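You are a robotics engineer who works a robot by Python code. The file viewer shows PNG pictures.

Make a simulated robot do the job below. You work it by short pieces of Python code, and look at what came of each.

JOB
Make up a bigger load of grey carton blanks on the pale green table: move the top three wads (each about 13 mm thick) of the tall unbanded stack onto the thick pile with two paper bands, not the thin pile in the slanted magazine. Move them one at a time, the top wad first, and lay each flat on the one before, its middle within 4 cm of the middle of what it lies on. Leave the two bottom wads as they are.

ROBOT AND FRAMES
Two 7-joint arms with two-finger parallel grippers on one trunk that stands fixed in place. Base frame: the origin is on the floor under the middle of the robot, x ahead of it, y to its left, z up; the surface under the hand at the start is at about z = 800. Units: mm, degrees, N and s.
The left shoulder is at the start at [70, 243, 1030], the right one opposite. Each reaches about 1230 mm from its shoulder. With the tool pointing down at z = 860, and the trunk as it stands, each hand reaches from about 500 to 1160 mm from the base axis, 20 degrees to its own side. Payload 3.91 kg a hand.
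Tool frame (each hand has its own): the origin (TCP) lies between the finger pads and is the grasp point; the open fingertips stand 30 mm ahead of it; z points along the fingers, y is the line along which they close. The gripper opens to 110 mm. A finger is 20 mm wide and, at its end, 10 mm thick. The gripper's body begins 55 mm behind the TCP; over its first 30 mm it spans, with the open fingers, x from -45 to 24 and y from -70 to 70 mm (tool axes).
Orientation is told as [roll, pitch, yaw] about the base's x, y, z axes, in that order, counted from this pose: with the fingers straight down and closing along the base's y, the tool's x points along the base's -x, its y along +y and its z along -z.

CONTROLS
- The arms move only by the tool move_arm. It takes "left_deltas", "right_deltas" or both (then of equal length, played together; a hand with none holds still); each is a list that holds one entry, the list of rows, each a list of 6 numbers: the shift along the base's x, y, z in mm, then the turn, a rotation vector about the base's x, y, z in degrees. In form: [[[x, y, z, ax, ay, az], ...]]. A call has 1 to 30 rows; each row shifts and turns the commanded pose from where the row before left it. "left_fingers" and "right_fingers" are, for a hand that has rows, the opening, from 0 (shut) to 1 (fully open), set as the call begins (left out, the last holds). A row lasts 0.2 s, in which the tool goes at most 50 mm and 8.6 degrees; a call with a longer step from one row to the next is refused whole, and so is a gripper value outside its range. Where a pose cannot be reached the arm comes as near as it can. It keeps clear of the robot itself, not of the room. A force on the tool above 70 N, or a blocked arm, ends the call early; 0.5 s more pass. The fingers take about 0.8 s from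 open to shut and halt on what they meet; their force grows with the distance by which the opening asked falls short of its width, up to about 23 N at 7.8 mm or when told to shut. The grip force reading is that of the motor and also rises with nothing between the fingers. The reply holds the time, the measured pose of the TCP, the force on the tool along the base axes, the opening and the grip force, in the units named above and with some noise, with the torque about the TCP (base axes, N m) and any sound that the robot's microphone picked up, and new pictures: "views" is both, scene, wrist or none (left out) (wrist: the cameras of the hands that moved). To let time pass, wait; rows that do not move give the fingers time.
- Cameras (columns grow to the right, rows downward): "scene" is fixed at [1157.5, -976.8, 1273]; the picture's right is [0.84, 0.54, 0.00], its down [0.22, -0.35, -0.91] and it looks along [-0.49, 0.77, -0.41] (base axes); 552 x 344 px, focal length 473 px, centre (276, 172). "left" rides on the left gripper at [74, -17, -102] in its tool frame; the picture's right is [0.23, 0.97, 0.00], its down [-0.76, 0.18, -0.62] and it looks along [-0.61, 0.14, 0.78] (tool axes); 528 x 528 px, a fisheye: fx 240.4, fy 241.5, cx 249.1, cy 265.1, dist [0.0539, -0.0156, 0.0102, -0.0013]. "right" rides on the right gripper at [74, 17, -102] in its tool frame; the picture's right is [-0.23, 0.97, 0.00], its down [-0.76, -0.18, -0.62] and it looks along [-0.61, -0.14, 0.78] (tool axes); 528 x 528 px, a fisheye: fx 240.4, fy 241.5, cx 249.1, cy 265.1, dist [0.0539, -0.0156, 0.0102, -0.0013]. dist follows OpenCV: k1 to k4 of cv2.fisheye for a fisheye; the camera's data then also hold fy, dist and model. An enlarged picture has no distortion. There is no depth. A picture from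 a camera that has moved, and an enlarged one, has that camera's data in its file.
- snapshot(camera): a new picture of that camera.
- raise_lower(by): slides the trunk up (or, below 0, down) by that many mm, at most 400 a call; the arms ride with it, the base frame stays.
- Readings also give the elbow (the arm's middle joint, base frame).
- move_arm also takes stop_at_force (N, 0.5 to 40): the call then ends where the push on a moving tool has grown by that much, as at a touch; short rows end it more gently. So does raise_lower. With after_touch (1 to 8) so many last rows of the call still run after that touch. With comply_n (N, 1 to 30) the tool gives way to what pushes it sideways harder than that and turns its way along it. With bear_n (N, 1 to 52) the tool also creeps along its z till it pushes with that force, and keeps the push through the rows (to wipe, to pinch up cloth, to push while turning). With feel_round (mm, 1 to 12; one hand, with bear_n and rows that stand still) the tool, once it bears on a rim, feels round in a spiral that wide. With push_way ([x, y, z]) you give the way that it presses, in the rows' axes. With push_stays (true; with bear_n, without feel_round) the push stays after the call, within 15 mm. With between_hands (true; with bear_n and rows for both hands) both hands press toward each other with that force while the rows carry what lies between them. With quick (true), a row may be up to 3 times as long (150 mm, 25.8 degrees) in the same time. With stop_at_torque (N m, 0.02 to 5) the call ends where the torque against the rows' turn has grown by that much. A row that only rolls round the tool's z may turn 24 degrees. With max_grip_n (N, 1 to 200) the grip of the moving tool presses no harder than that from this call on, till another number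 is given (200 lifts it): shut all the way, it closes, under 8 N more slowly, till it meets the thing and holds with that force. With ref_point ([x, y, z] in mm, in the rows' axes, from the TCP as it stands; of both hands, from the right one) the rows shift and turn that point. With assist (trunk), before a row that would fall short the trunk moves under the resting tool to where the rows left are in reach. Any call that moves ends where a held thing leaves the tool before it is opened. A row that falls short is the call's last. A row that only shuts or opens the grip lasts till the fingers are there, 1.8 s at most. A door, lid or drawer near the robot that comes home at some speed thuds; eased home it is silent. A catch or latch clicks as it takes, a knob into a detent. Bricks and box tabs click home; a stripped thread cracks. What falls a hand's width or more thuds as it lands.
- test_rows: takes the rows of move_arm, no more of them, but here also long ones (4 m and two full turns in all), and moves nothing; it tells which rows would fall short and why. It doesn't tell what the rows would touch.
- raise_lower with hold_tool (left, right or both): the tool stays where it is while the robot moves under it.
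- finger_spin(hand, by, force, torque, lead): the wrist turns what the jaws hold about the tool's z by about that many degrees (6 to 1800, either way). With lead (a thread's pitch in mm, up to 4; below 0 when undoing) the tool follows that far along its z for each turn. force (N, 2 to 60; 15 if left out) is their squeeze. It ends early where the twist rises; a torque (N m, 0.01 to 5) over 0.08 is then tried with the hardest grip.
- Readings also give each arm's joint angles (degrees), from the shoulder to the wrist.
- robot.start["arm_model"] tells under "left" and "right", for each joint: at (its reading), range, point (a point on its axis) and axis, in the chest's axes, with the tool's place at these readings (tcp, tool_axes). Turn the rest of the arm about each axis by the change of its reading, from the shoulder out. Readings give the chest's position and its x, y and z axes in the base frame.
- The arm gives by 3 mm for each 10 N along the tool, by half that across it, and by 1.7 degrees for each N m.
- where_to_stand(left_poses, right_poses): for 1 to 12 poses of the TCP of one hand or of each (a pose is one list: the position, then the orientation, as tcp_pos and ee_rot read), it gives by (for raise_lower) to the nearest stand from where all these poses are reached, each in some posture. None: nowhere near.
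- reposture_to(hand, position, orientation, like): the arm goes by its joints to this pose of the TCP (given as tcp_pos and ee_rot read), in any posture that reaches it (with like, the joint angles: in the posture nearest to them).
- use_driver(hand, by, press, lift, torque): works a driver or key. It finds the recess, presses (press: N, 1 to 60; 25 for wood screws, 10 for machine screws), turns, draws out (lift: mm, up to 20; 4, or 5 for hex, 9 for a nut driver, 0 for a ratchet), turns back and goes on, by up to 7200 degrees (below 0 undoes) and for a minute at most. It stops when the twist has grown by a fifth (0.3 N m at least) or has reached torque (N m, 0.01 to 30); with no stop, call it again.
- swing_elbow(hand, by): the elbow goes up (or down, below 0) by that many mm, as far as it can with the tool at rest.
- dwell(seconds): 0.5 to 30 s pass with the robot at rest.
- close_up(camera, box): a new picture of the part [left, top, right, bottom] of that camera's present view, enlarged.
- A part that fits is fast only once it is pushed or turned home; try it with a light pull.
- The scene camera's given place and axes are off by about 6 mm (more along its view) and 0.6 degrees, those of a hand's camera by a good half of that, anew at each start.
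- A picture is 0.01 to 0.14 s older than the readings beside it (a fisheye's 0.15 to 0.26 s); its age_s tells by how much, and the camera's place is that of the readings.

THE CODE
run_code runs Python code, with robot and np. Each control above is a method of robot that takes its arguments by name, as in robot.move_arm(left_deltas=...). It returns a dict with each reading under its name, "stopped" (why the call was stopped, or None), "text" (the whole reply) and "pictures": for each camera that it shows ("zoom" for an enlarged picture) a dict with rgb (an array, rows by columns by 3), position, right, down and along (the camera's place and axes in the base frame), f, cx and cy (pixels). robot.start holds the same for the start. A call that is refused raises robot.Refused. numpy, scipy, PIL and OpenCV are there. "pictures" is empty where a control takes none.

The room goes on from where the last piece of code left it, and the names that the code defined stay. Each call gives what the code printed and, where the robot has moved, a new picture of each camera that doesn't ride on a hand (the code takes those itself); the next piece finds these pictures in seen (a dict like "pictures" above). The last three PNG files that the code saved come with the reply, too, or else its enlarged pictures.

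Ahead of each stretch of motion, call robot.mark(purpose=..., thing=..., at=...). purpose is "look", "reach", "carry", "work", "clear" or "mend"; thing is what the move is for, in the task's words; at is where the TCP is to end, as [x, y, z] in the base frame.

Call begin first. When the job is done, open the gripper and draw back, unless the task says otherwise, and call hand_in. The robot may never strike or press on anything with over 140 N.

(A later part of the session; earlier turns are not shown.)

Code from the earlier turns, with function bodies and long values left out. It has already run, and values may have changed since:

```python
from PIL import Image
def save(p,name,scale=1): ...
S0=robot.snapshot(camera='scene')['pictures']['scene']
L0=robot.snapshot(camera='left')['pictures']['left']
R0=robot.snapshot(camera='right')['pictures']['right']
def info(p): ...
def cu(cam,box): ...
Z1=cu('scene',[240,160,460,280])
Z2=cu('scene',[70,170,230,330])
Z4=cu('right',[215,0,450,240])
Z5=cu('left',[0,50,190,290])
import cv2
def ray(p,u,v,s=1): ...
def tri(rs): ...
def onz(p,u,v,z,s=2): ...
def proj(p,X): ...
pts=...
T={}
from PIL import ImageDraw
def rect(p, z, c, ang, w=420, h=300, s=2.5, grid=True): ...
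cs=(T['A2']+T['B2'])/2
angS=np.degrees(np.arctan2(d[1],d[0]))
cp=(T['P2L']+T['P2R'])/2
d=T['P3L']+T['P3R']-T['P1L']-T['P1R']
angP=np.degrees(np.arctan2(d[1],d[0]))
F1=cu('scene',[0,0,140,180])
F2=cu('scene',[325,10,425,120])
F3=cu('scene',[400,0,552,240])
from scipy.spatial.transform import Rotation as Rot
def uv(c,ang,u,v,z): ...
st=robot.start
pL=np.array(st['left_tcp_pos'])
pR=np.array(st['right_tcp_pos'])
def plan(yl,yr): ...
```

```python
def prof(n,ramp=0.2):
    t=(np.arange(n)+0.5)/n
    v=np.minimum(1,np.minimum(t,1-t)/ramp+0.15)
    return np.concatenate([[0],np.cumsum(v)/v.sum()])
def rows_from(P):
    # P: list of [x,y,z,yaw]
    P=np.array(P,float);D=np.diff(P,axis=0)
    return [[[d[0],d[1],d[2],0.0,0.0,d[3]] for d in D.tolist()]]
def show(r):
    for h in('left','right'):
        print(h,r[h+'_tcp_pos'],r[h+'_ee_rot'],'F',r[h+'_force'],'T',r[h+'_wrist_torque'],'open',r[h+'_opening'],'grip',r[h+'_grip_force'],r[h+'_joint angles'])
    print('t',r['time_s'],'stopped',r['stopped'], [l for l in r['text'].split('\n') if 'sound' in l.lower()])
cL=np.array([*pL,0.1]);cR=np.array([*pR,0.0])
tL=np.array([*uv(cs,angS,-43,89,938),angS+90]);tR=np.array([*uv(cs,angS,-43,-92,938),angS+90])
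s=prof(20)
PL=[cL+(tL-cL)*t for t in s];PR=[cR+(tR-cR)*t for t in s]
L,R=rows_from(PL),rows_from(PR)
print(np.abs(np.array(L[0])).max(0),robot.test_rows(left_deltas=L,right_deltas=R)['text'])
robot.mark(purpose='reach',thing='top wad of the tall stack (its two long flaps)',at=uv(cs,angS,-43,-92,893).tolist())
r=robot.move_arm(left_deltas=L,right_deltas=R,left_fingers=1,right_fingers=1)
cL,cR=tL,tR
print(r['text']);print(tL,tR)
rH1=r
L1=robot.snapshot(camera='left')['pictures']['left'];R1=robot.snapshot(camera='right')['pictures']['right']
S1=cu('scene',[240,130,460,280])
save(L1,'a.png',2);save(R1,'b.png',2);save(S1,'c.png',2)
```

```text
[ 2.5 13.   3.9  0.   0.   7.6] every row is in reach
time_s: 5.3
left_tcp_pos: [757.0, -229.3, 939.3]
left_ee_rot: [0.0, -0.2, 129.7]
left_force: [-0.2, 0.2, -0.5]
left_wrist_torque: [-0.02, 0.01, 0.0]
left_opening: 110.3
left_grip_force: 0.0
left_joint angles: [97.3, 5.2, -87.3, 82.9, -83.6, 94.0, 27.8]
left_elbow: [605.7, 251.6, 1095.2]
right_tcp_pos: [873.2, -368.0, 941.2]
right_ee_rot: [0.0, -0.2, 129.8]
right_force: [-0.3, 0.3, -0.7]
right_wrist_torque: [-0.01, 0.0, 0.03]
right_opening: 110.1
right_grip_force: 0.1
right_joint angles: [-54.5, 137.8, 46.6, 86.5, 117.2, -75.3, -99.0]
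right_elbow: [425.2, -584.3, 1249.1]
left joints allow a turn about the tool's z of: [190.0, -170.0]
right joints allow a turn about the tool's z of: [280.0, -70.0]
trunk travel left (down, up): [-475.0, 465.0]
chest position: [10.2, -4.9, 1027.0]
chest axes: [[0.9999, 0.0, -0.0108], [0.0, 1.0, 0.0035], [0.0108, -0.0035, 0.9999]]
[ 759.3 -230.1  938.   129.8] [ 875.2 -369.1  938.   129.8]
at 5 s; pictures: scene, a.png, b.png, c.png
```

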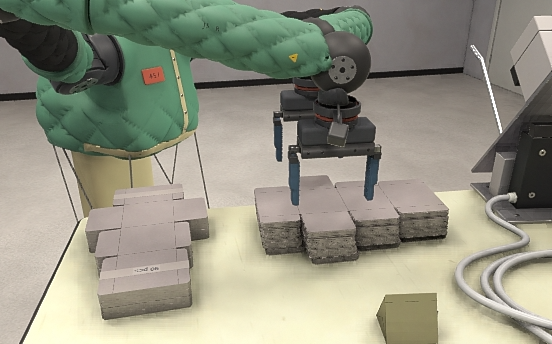

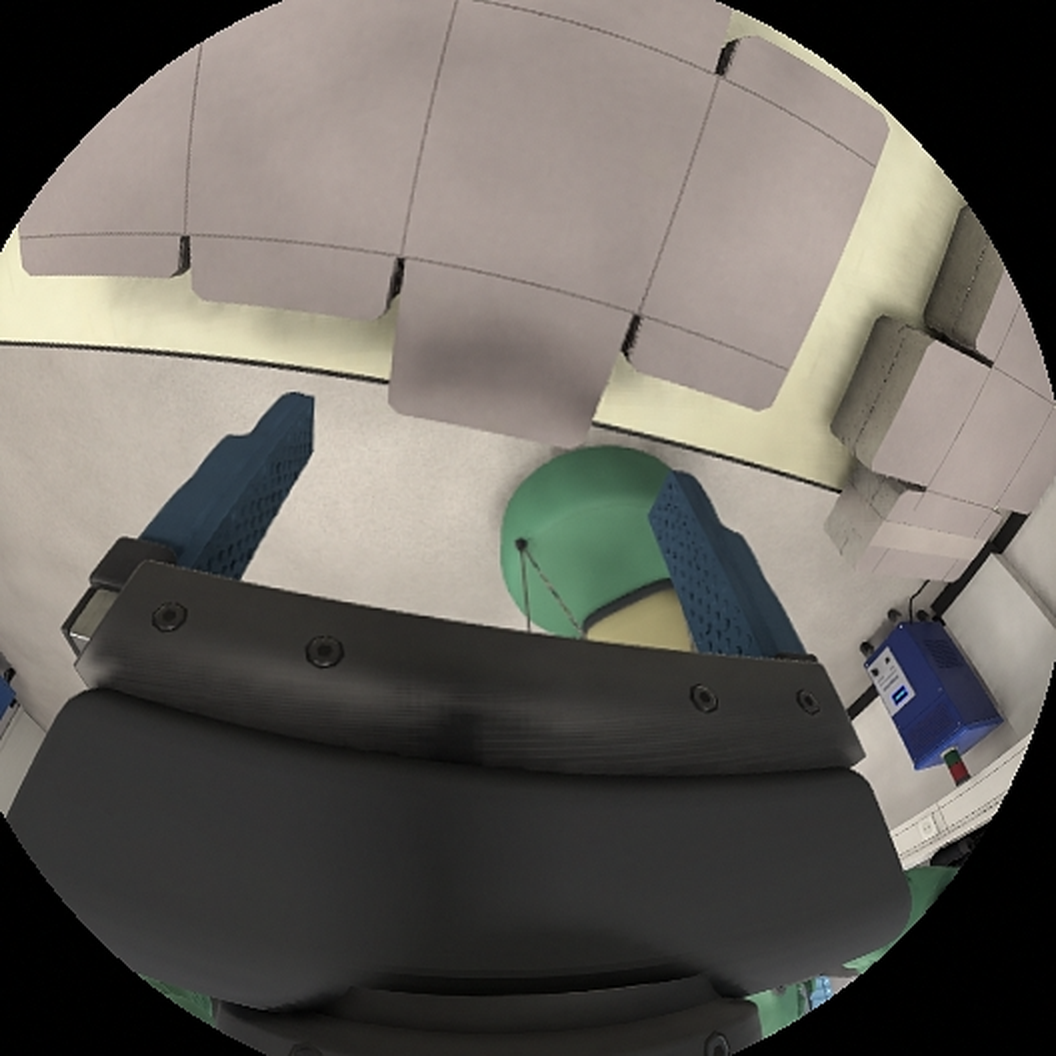

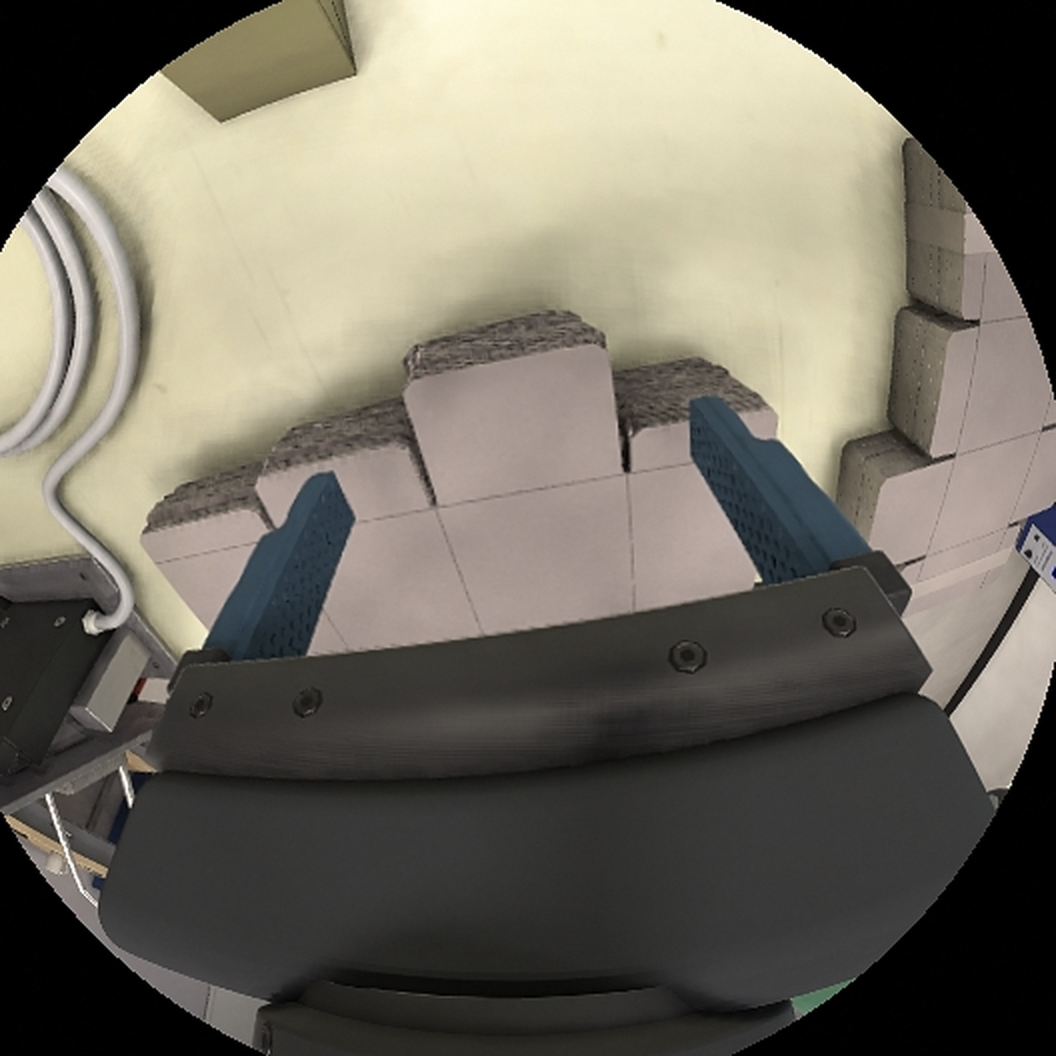

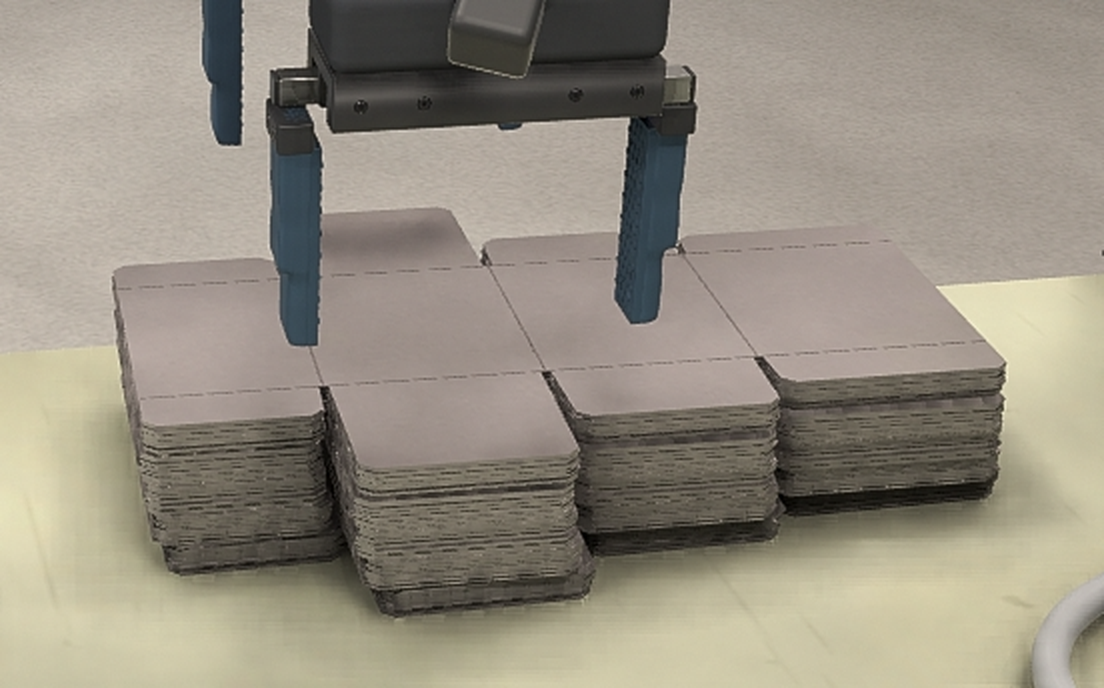

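```python
L1z=cu('left',[130,10,400,280]);R1z=cu('right',[140,130,380,370])
S1a=cu('scene',[265,145,357,202]);S1b=cu('scene',[285,175,385,237])
def toolR(r,h):
    return Rot.from_euler('xyz',r[h+'_ee_rot'],degrees=True).as_matrix()@np.diag([-1,1,-1.])
def tips(r,h):
    Rm=toolR(r,h);o=r[h+'_opening']/2
    return np.array([np.array(r[h+'_tcp_pos'])+Rm@np.array([x,s*y,30]) for s in(-1,1) for x,y in((10,o),(-10,o),(-10,o+10),(10,o+10))])
def overlay(p,Xs,name,sc=2):
    im=Image.fromarray(p['rgb'].astype(np.uint8)).resize((p['rgb'].shape[1]*sc,p['rgb'].shape[0]*sc),Image.LANCZOS);d=ImageDraw.Draw(im)
    for X in Xs:
        q=(proj(p,X)+0.5)*sc-0.5
        d.line([tuple(a) for a in q]+[tuple(q[0])],fill=(255,0,0))
    im.save(name)
tl=tips(rH1,'left');tr=tips(rH1,'right')
overlay(L1z,[tl[:4],tl[4:]],'a.png');overlay(R1z,[tr[:4],tr[4:]],'b.png');overlay(S1b,[tr[:4],tr[4:]],'c.png')
print(info(L1z),info(R1z))
```

```text
{'position': [817.2, -274.8, 1040.8], 'right': [-0.6055, -0.7958, 0.0007], 'down': [-0.6206, 0.4729, 0.6255], 'along': [-0.4981, 0.3783, -0.7802], 'f': 176.9, 'cx': 148.4, 'cy': 379.2, 'age_s': 0.177} {'position': [908.8, -436.4, 1043.0], 'right': [-0.8932, -0.4497, 0.0016], 'down': [-0.3496, 0.6965, 0.6266], 'along': [-0.2829, 0.5592, -0.7793], 'f': 441.1, 'cx': 235.6, 'cy': 302.3, 'age_s': 0.194}
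at 5 s; pictures: a.png, b.png, c.png
```

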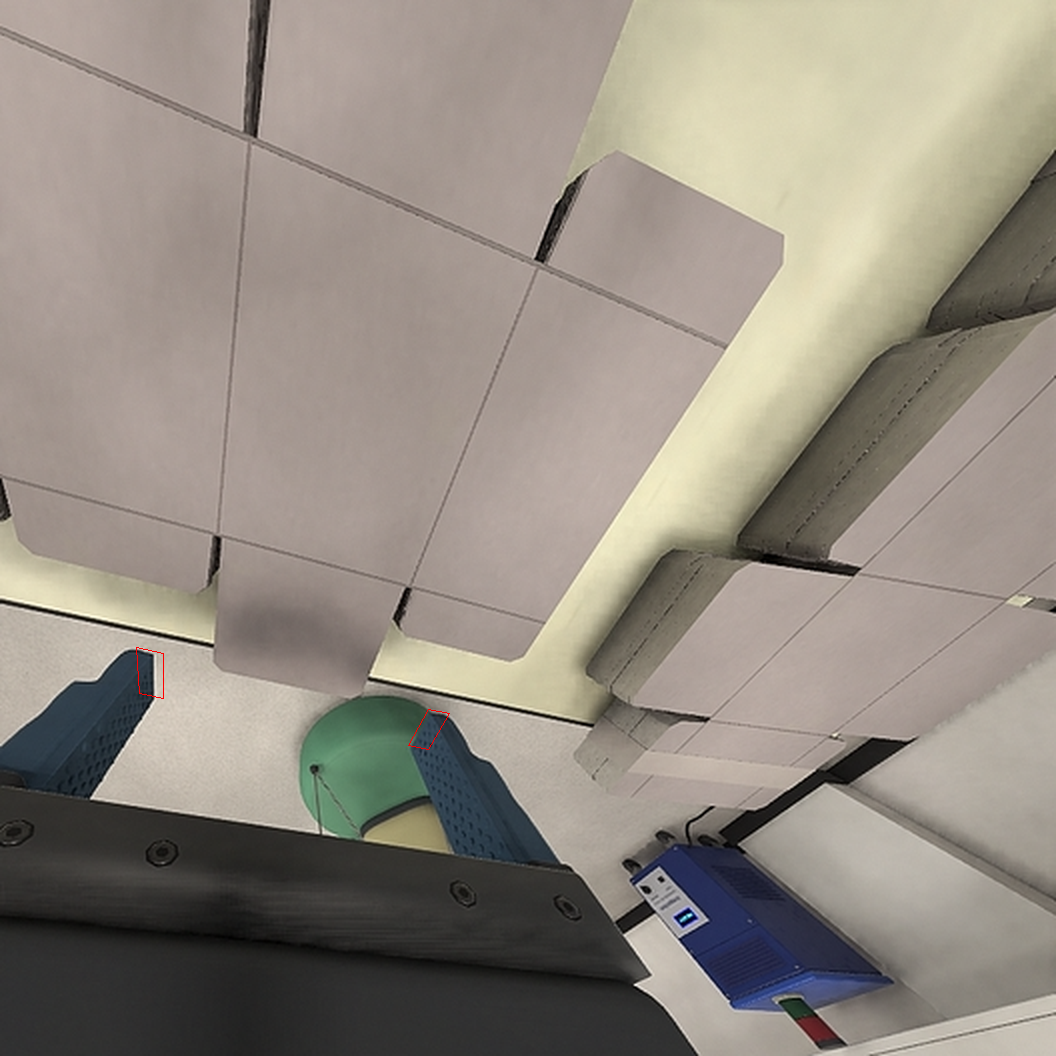

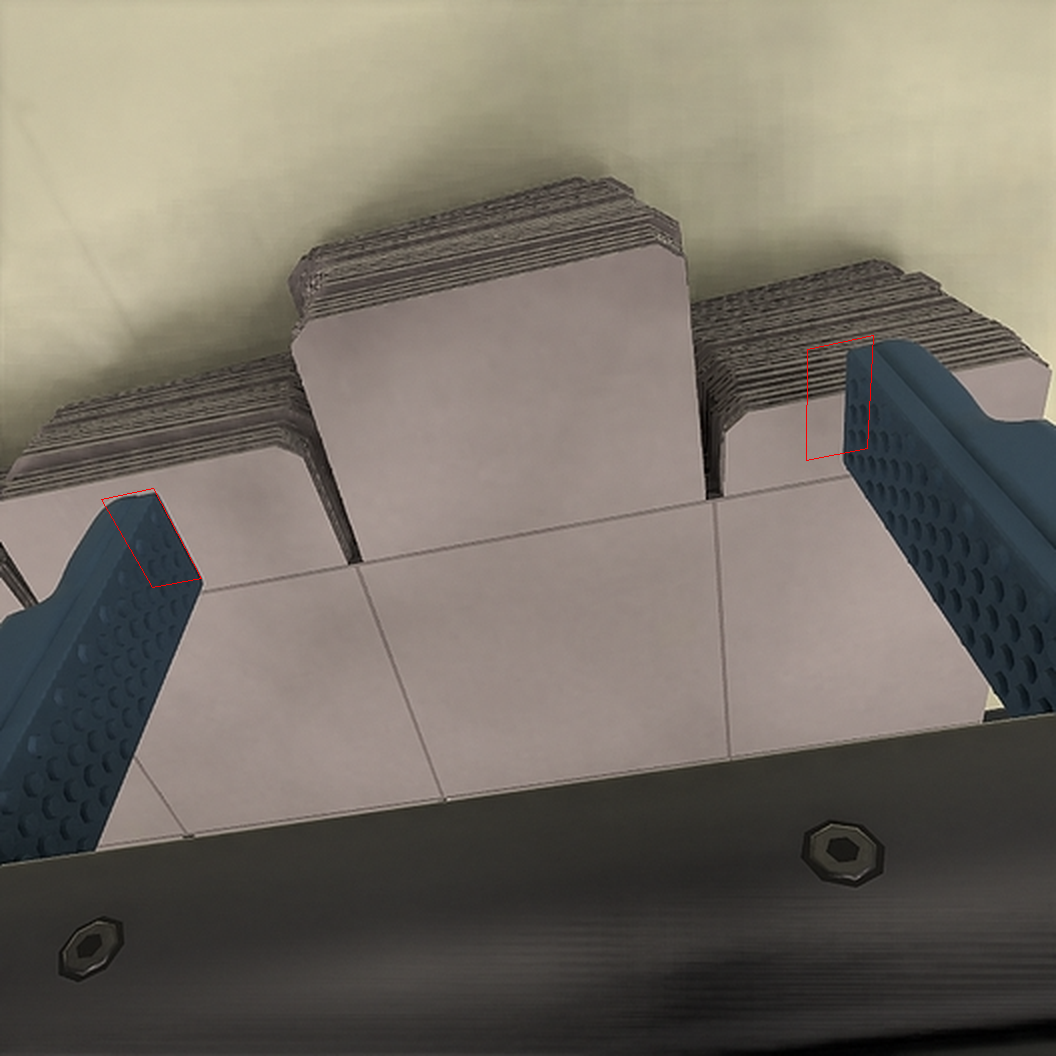

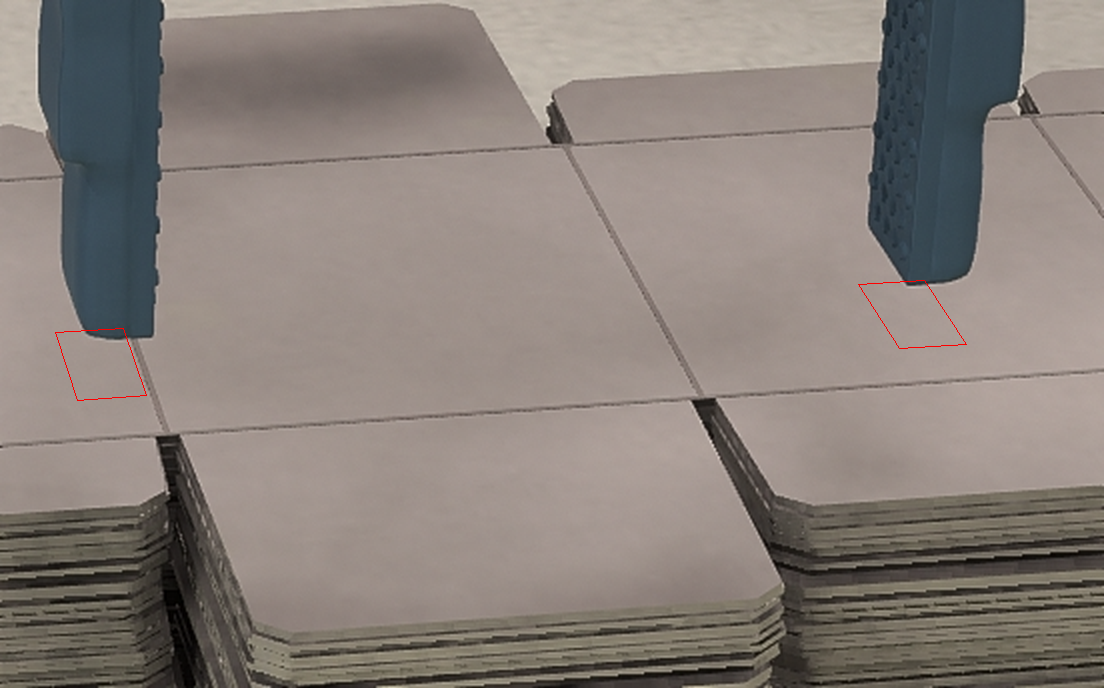

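```python
FL1=cu('left',[120,180,190,250]);FL2=cu('left',[300,215,370,285]);FR1=cu('right',[130,215,200,285]);FR2=cu('right',[325,180,395,250])
def crops(items,name,half=40,sc=6):
    n=len(items);cols=min(n,3);rws=(n+cols-1)//cols;W=2*half*sc
    out=Image.new('RGB',(cols*W,rws*W))
    for i,(p,u,v) in enumerate(items):
        u=int(u);v=int(v)
        im=Image.fromarray(p['rgb'].astype(np.uint8)).crop((u-half,v-half,u+half,v+half)).resize((W,W),Image.BICUBIC);d=ImageDraw.Draw(im,'RGBA')
        for a in range((u-half)//10*10+10,u+half,10):
            x=(a-(u-half)+0.5)*sc;d.line([x,0,x,W],fill=(255,255,0,60));d.text((x+1,0),str(a),fill=(255,0,0))
        for a in range((v-half)//10*10+10,v+half,10):
            y=(a-(v-half)+0.5)*sc;d.line([0,y,W,y],fill=(255,255,0,60));d.text((0,y),str(a),fill=(255,0,0))
        out.paste(im,((i%cols)*W,(i//cols)*W))
    out.save(name)
out=Image.new('RGB',(1056,1056))
for i,p in enumerate((FL1,FL2,FR1,FR2)): out.paste(Image.fromarray(p['rgb'].astype(np.uint8)),((i%2)*528,(i//2)*528))
out.save('a.png')
crops([(F2,245,295),(F2,308,255),(F1,80,310),(F1,228,255),(S1b,60,150),(S1b,460,125)],'b.png',half=32)
save(S1a,'c.png',2)
```

```text
at 5 s; pictures: a.png, b.png, c.png
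```

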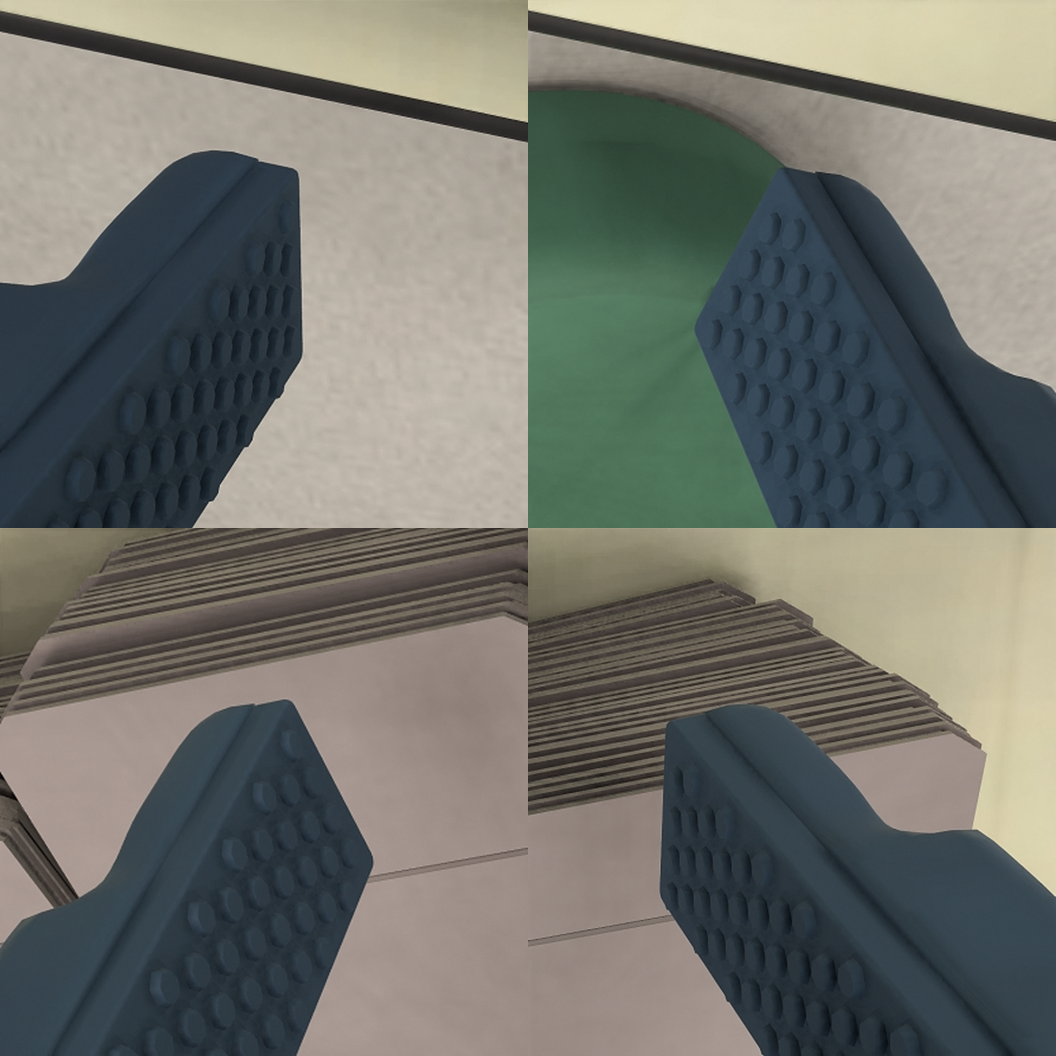

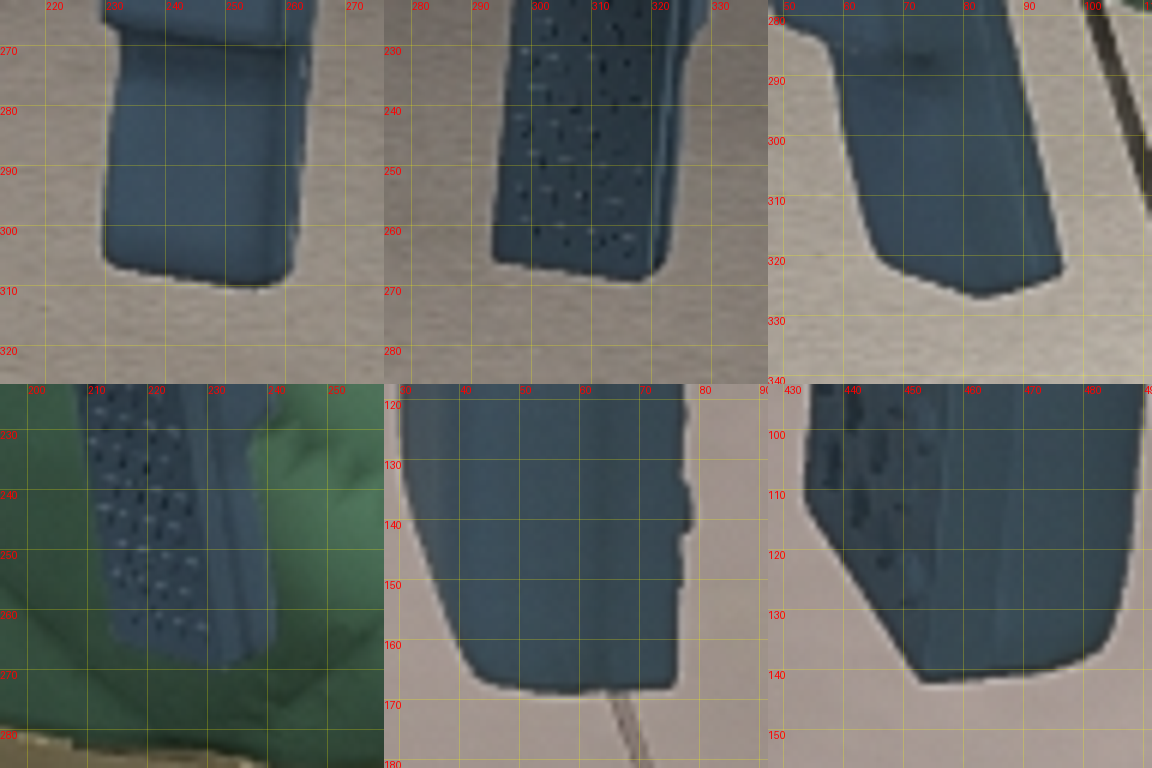

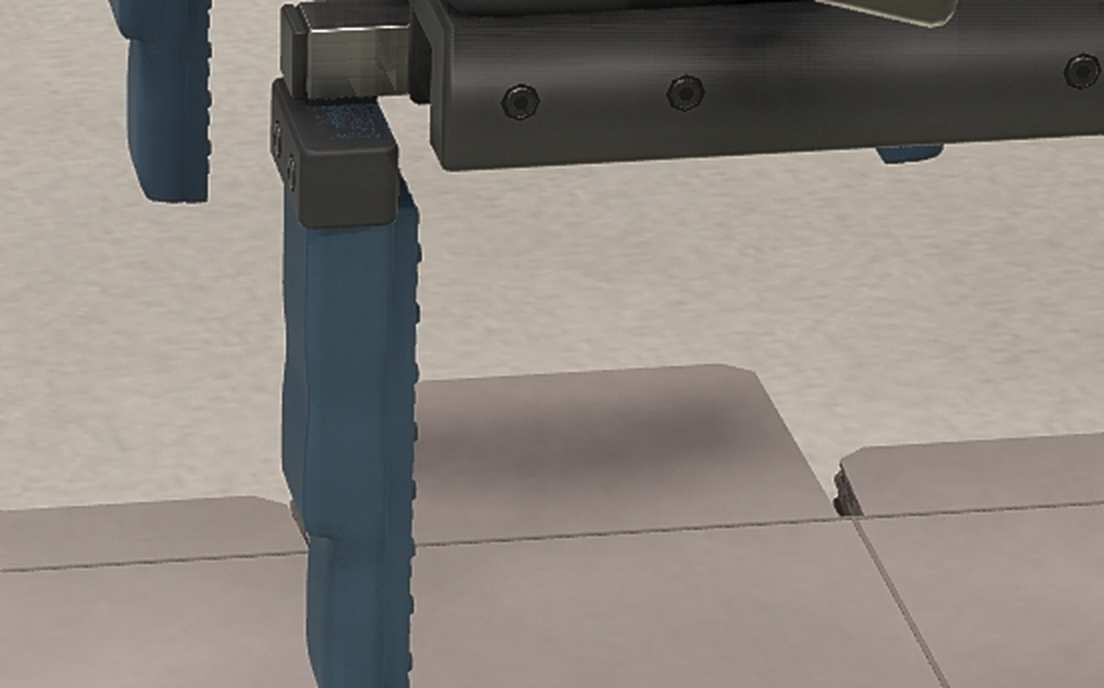

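```python
from scipy.optimize import least_squares
def camR(p): return np.array([p['right'],p['down'],p['along']],float).T
def corr(p,e):
    R0_=camR(p);U_,_,V_=np.linalg.svd(R0_);R0_=U_@V_
    R_=R0_@Rot.from_rotvec(np.radians(e[3:6])).as_matrix()
    q=dict(p);q['position']=np.array(p['position'])+R0_@e[:3];q['right'],q['down'],q['along']=R_.T
    return q
def h2(u,v): return ((u+.5)/2-.5,(v+.5)/2-.5)
poses={'L0':(st,'left'),'R0':(st,'right'),'L1':(rH1,'left'),'R1':(rH1,'right')}
# obs: (pic, cam, posekey or None, kind, id, (u,v), sigma_px)
obs=[]
def addtip(p,cam,pk,tk,xy,px,sg=1.0): obs.append((p,cam,pk,'tip',(tk,xy),px,sg))
for p,cam,pk,xy,px in [(FL1,'left','L1',(1,-1),(298,170)),(FL1,'left','L1',(-1,-1),(303,358)),(FL2,'left','L1',(1,1),(255,166)),(FL2,'left','L1',(-1,1),(166,329)),
  (FR1,'right','R1',(1,-1),(291,170)),(FR1,'right','R1',(-1,-1),(375,335)),(FR2,'right','R1',(1,1),(138,193)),(FR2,'right','R1',(-1,1),(132,374))]: addtip(p,cam,pk,pk,xy,px,3)
for p,tk,xy,px in [(F2,'L0',(1,1),(293.3,266.3)),(F2,'L0',(-1,1),(319,269.7)),(F2,'L0',(-1,-1),(261,308.5)),(F1,'R0',(-1,-1),(96.7,323)),(F1,'R0',(1,1),(214.5,265)),(F1,'R0',(-1,1),(231,270)),
  (S1b,'R1',(1,1),(76.3,168.2)),(S1b,'R1',(1,-1),(453,142.3)),(S1b,'R1',(-1,-1),(433.8,112)),(S1a,'L1',(1,1),h2(207,201)),(S1a,'L1',(1,-1),h2(885,164))]: addtip(p,'scene',None,tk,xy,px,1)
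camof={id(Z1):('scene',None),id(Z2):('scene',None),id(S1a):('scene',None),id(S1b):('scene',None),id(Z5):('left','L0'),id(Z4):('right','R0'),id(L1z):('left','L1'),id(L1):('left','L1'),id(R1z):('right','R1'),id(R1):('right','R1')}
pts2={k:list(v) for k,v in pts.items()}
for k,p,u,v in [('B2',L1z,250,139),('B1',L1z,539,266),('A2',L1z,219,534),('A1',L1z,411,587),('A3',L1,187,235),('A2',L1,402,257),('A1',L1,639,313),('B1',L1,719,77),
 ('B2',R1z,357,566),('B1',R1z,715,501),('A2',S1b,566,145),('B2',S1b,702,398),('B1',S1b,167,433),('A3',S1b,1031,115),('A2',S1a,853,517),('P2R',L1z,860,572),('P1R',L1z,711,719)]: pts2[k].append((p,u,v))
for k,v in pts2.items():
    ob,i,sg=('S',int(k[1]),1 if k[0]=='A' else -1) if k[0]!='P' else ('P',int(k[1]),1 if k[2]=='R' else -1)
    for p,u,w in v: obs.append((p,*camof[id(p)],'cr',(ob,i,sg),h2(u,w),0.7))
PK=list(poses)
def unpack(x):
    d={'scene':x[0:6],'left':x[6:12],'right':x[12:18],'S':x[18:22],'P':x[22:26],'dim':x[26:29],'tip':x[29:32]}
    for i,k in enumerate(PK): d[k]=x[32+6*i:38+6*i]
    return d
def posed(p,pk,d):
    if pk is None: return p
    r,h=poses[pk];e=d[pk];c=np.array(r[h+'_tcp_pos']);Q=Rot.from_rotvec(np.radians(e[3:])).as_matrix()
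    q=dict(p);q['position']=c+e[:3]+Q@(np.array(p['position'])-c)
    for k in('right','down','along'): q[k]=Q@np.array(p[k])
    return q
def point(kind,idd,d):
    if kind=='tip':
        tk,(a,b)=idd;r,h=poses[tk];e=d[tk];Q=Rot.from_rotvec(np.radians(e[3:])).as_matrix()
        return np.array(r[h+'_tcp_pos'])+e[:3]+Q@toolR(r,h)@np.array([a*d['tip'][0],b*d['tip'][1],d['tip'][2]])
    ob,i,sg=idd;o=d[ob];return uv(o,o[3],[0,d['dim'][0],0,d['dim'][1]][i],sg*d['dim'][2],o[2])
def resid(x,tipsg=(1.5,1.5,3)):
    d=unpack(x);res=[]
    for p,cam,pk,kind,idd,px,sg in obs:
        q=corr(posed(p,pk,d),d[cam]);res+=list((proj(q,point(kind,idd,d))[0]-px)/sg)
    res+=list(d['scene']/[5,5,9,.5,.5,.5])+list(d['left']/[3,3,5,.4,.4,.4])+list(d['right']/[3,3,5,.4,.4,.4])
    res+=list((d['tip']-[10,55,30])/tipsg)
    for k in PK: res+=list(d[k]/[.4,.4,.4,.12,.12,.12])
    return np.array(res)
x0=np.zeros(32+6*len(PK));x0[18:22]=[*cs,angS];x0[22:26]=[*cp,angP];x0[26:29]=[-85,83,45];x0[29:32]=[10,55,30]
sol=least_squares(resid,x0,loss='soft_l1');D=unpack(sol.x);cov=np.linalg.inv(sol.jac.T@sol.jac);SD=unpack(np.sqrt(np.diag(cov)))
np.set_printoptions(precision=2,suppress=True)
for k in D: print(k,D[k],SD[k])
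rr=resid(sol.x);print(sol.cost,len(rr))
for i,o in enumerate(obs):
    if np.abs(rr[2*i:2*i+2]).max()>1.5: print(o[1:5],rr[2*i:2*i+2])
```

```text
scene [-6.36  4.23 -5.62 -0.13  0.38  0.38] [1.6  2.44 1.55 0.09 0.11 0.08]
left [ 1.09  0.26  2.99  0.27  0.09 -0.02] [0.42 1.49 1.87 0.19 0.13 0.09]
right [-2.6   0.95  3.85  0.48 -0.13 -0.55] [0.49 1.52 1.87 0.21 0.15 0.13]
S [ 849.54 -271.8   865.82   39.47] [0.37 0.4  2.33 0.12]
P [ 589.54 -504.1   846.56  -44.91] [0.62 0.57 2.38 0.17]
dim [-86.1   84.02  45.18] [0.21 0.26 0.13]
tip [ 9.8  55.86 28.09] [0.12 0.15 2.31]
L0 [-0.18 -0.23 -0.11  0.03 -0.01 -0.01] [0.42 0.45 0.36 0.1  0.11 0.09]
R0 [-0.2  -0.12  0.09 -0.04  0.07  0.13] [0.45 0.4  0.37 0.12 0.14 0.15]
L1 [ 0.81  0.15  0.1  -0.01 -0.08  0.02] [0.43 0.35 0.32 0.11 0.13 0.1 ]
R1 [-0.    0.23 -0.06  0.02  0.02 -0.03] [0.36 0.4  0.33 0.11 0.11 0.11]
28.724560031340843 175
('left', 'L1', 'cr', ('S', 1, 1)) [0.15 1.52]
('right', 'R0', 'cr', ('S', 1, -1)) [ 1.53 -1.04]
('scene', None, 'cr', ('S', 2, 1)) [-1.57 -0.46]
('right', 'R0', 'cr', ('S', 2, -1)) [-0.05 -2.26]
('right', 'R0', 'cr', ('P', 1, -1)) [-0.24 -1.84]
('right', 'R0', 'cr', ('P', 3, 1)) [-2.52 -0.1 ]
at 5 s; pictures: none, as the robot has not moved
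```

```python
g=np.zeros(len(x0));g[20]=1;g[31]=1;print('level TCP z',sol.x@g,np.sqrt(g@cov@g))
sol=least_squares(resid,sol.x,loss='soft_l1',kwargs={'tipsg':(1.5,1.5,0.2)});D=unpack(sol.x)
for k in ('scene','left','right','S','P','dim','tip'): print(k,D[k])
def C(p,cam): return corr(p,D[cam])
def side(p,o,v,u0=-120,u1=100,z0=790,z1=880,s=5):
    U,Zz=np.meshgrid(np.arange(u0,u1,1/s),np.arange(z1,z0,-1/s))
    a=np.radians(o[3]);X=np.stack([o[0]+U*np.cos(a)-v*np.sin(a),o[1]+U*np.sin(a)+v*np.cos(a),Zz],-1)
    q=proj(p,X.reshape(-1,3)).reshape(*U.shape,2).astype(np.float32)
    im=Image.fromarray(cv2.remap(p['rgb'].astype(np.uint8),q[...,0],q[...,1],cv2.INTER_CUBIC));d=ImageDraw.Draw(im,'RGBA')
    for z in range(z0,z1,5):
        y=(z1-z)*s;d.line([0,y,40,y],fill=(255,0,0,200));d.line([0,y,im.width,y],fill=(255,0,0,30));d.text((42,y-5),str(z),fill=(255,0,0))
    return im
S1c=cu('scene',[290,205,382,270])
side(C(S1c,'scene'),D['S'],-104.5,-110,20,s=8).save('a.png')
rect(C(L1,'left'),D['S'][2],D['S'],D['S'][3]).save('b.png');rect(C(R1,'right'),D['S'][2],D['S'],D['S'][3]).save('c.png')
```

```text
level TCP z 893.9123608935586 0.35410612348870557
scene [-6.39  5.91 -4.85 -0.13  0.38  0.38]
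left [ 1.09 -0.89  4.47  0.28  0.09 -0.02]
right [-2.6  -0.18  5.33  0.49 -0.13 -0.55]
S [ 849.54 -271.8   863.93   39.47]
P [ 589.51 -504.09  844.66  -44.92]
dim [-86.1   84.02  45.19]
tip [ 9.8  55.86 29.98]
at 5 s; pictures: a.png, b.png, c.png
```

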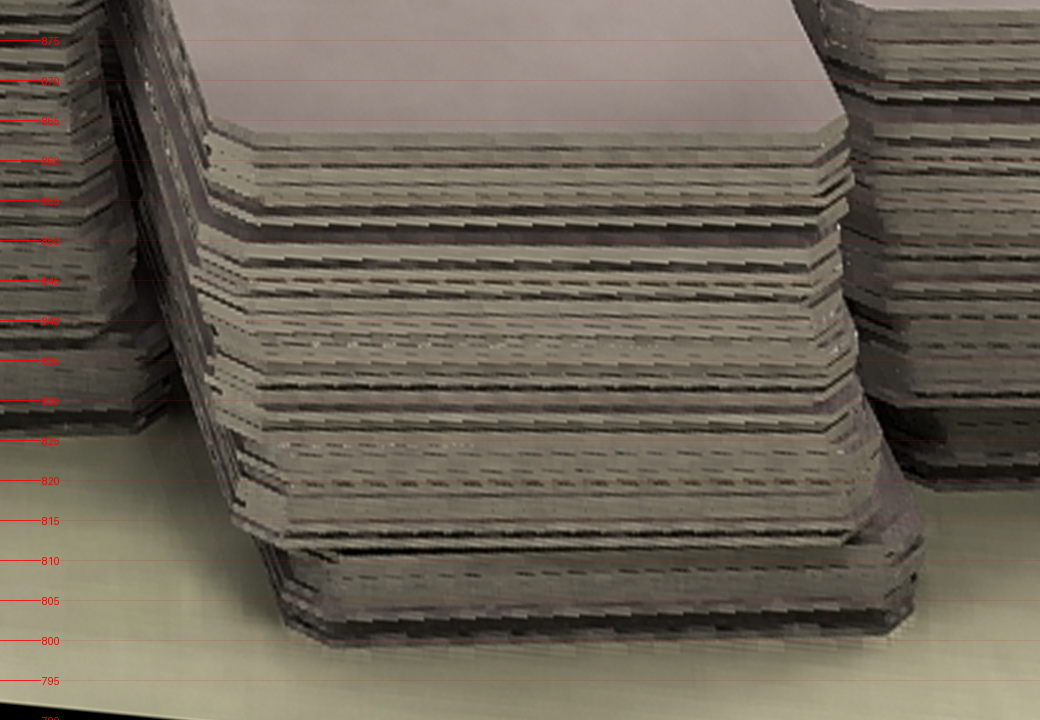

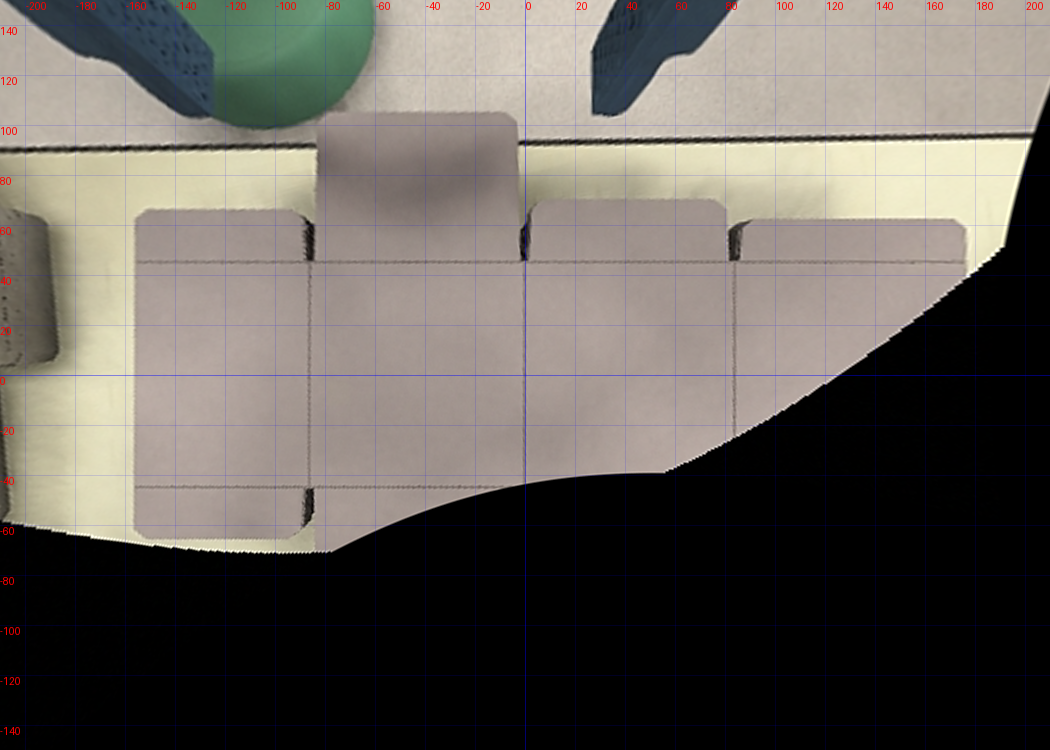

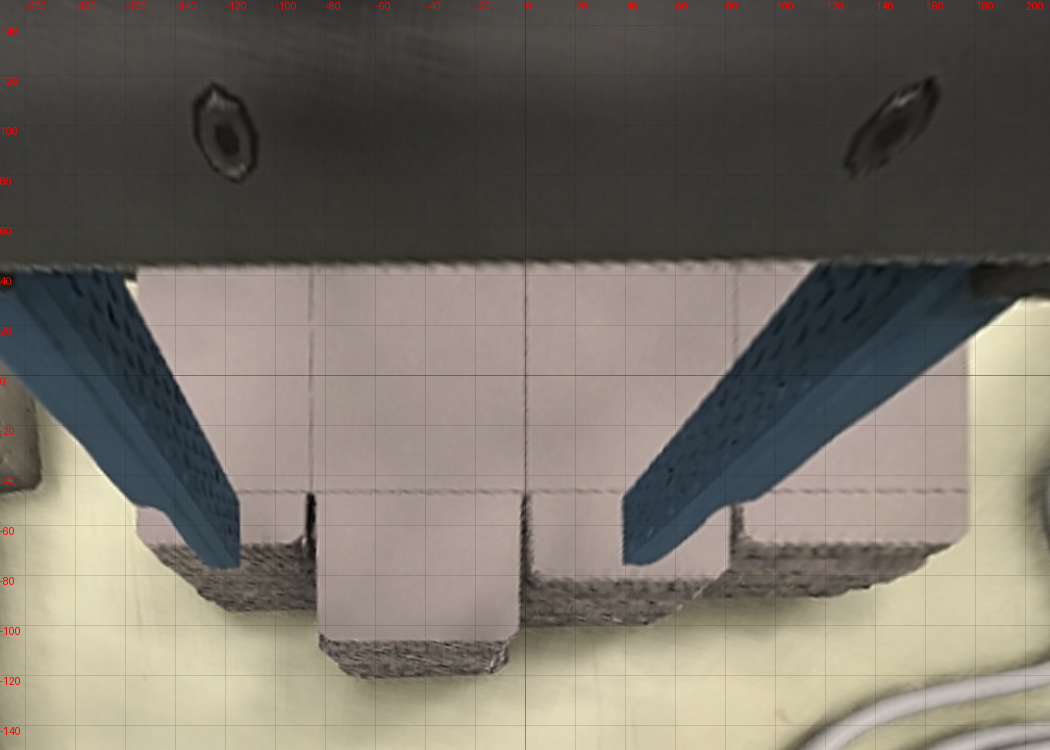

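```python
UG=-43.0;VL=89.0;VR=-93.0
def meas(r,h): return np.array([*r[h+'_tcp_pos'],r[h+'_ee_rot'][2]],float)
def grips(o,z): return np.array([*uv(o,o[3],UG,VL,z),o[3]+90]),np.array([*uv(o,o[3],UG,VR,z),o[3]+90])
W1=D['S'].copy()
gL,gR=grips(W1,884.0)
mL,mR=meas(rH1,'left'),meas(rH1,'right')
print(gL-mL,gR-mR)
def down_path(m,g,n=6):
    P=[]
    for t in prof(n,0.3):
        a=min(1,t*2.2);p=m+(g-m)*a;p[2]=m[2]+(g[2]-m[2])*t;P.append(p)
    return P
r=robot.move_arm(left_deltas=rows_from(down_path(mL,gL)),right_deltas=rows_from(down_path(mR,gR)),stop_at_force=8)
show(r);print(gL,gR);rG=r
Sg=cu('scene',[285,195,385,257]);Lg=cu('left',[130,130,380,330]);Rg=cu('right',[130,130,380,330])
save(Sg,'a.png',2);save(Lg,'b.png',2);save(Rg,'c.png',2)
```

```text
[  2.77  -1.13 -55.3   -0.23] [  2.27  -2.92 -57.2   -0.33]
left [760.3, -230.2, 886.4] [0.0, -0.2, 129.7] F [-0.4, -0.1, 0.4] T [-0.03, -0.01, 0.03] open 110.3 grip 0.1 [94.5, 5.1, -89.5, 83.1, -86.1, 91.3, 27.8]
right [875.8, -371.1, 883.4] [0.2, -0.3, 129.4] F [0.5, -0.2, 0.0] T [-0.01, 0.03, 0.01] open 110.1 grip 0.0 [-57.9, 137.7, 45.5, 86.9, 115.5, -71.3, -98.2]
t 8.1 stopped None []
[ 759.77 -230.43  884.    129.47] [ 875.47 -370.92  884.    129.47]
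at 8 s; pictures: scene, a.png, b.png, c.png
```

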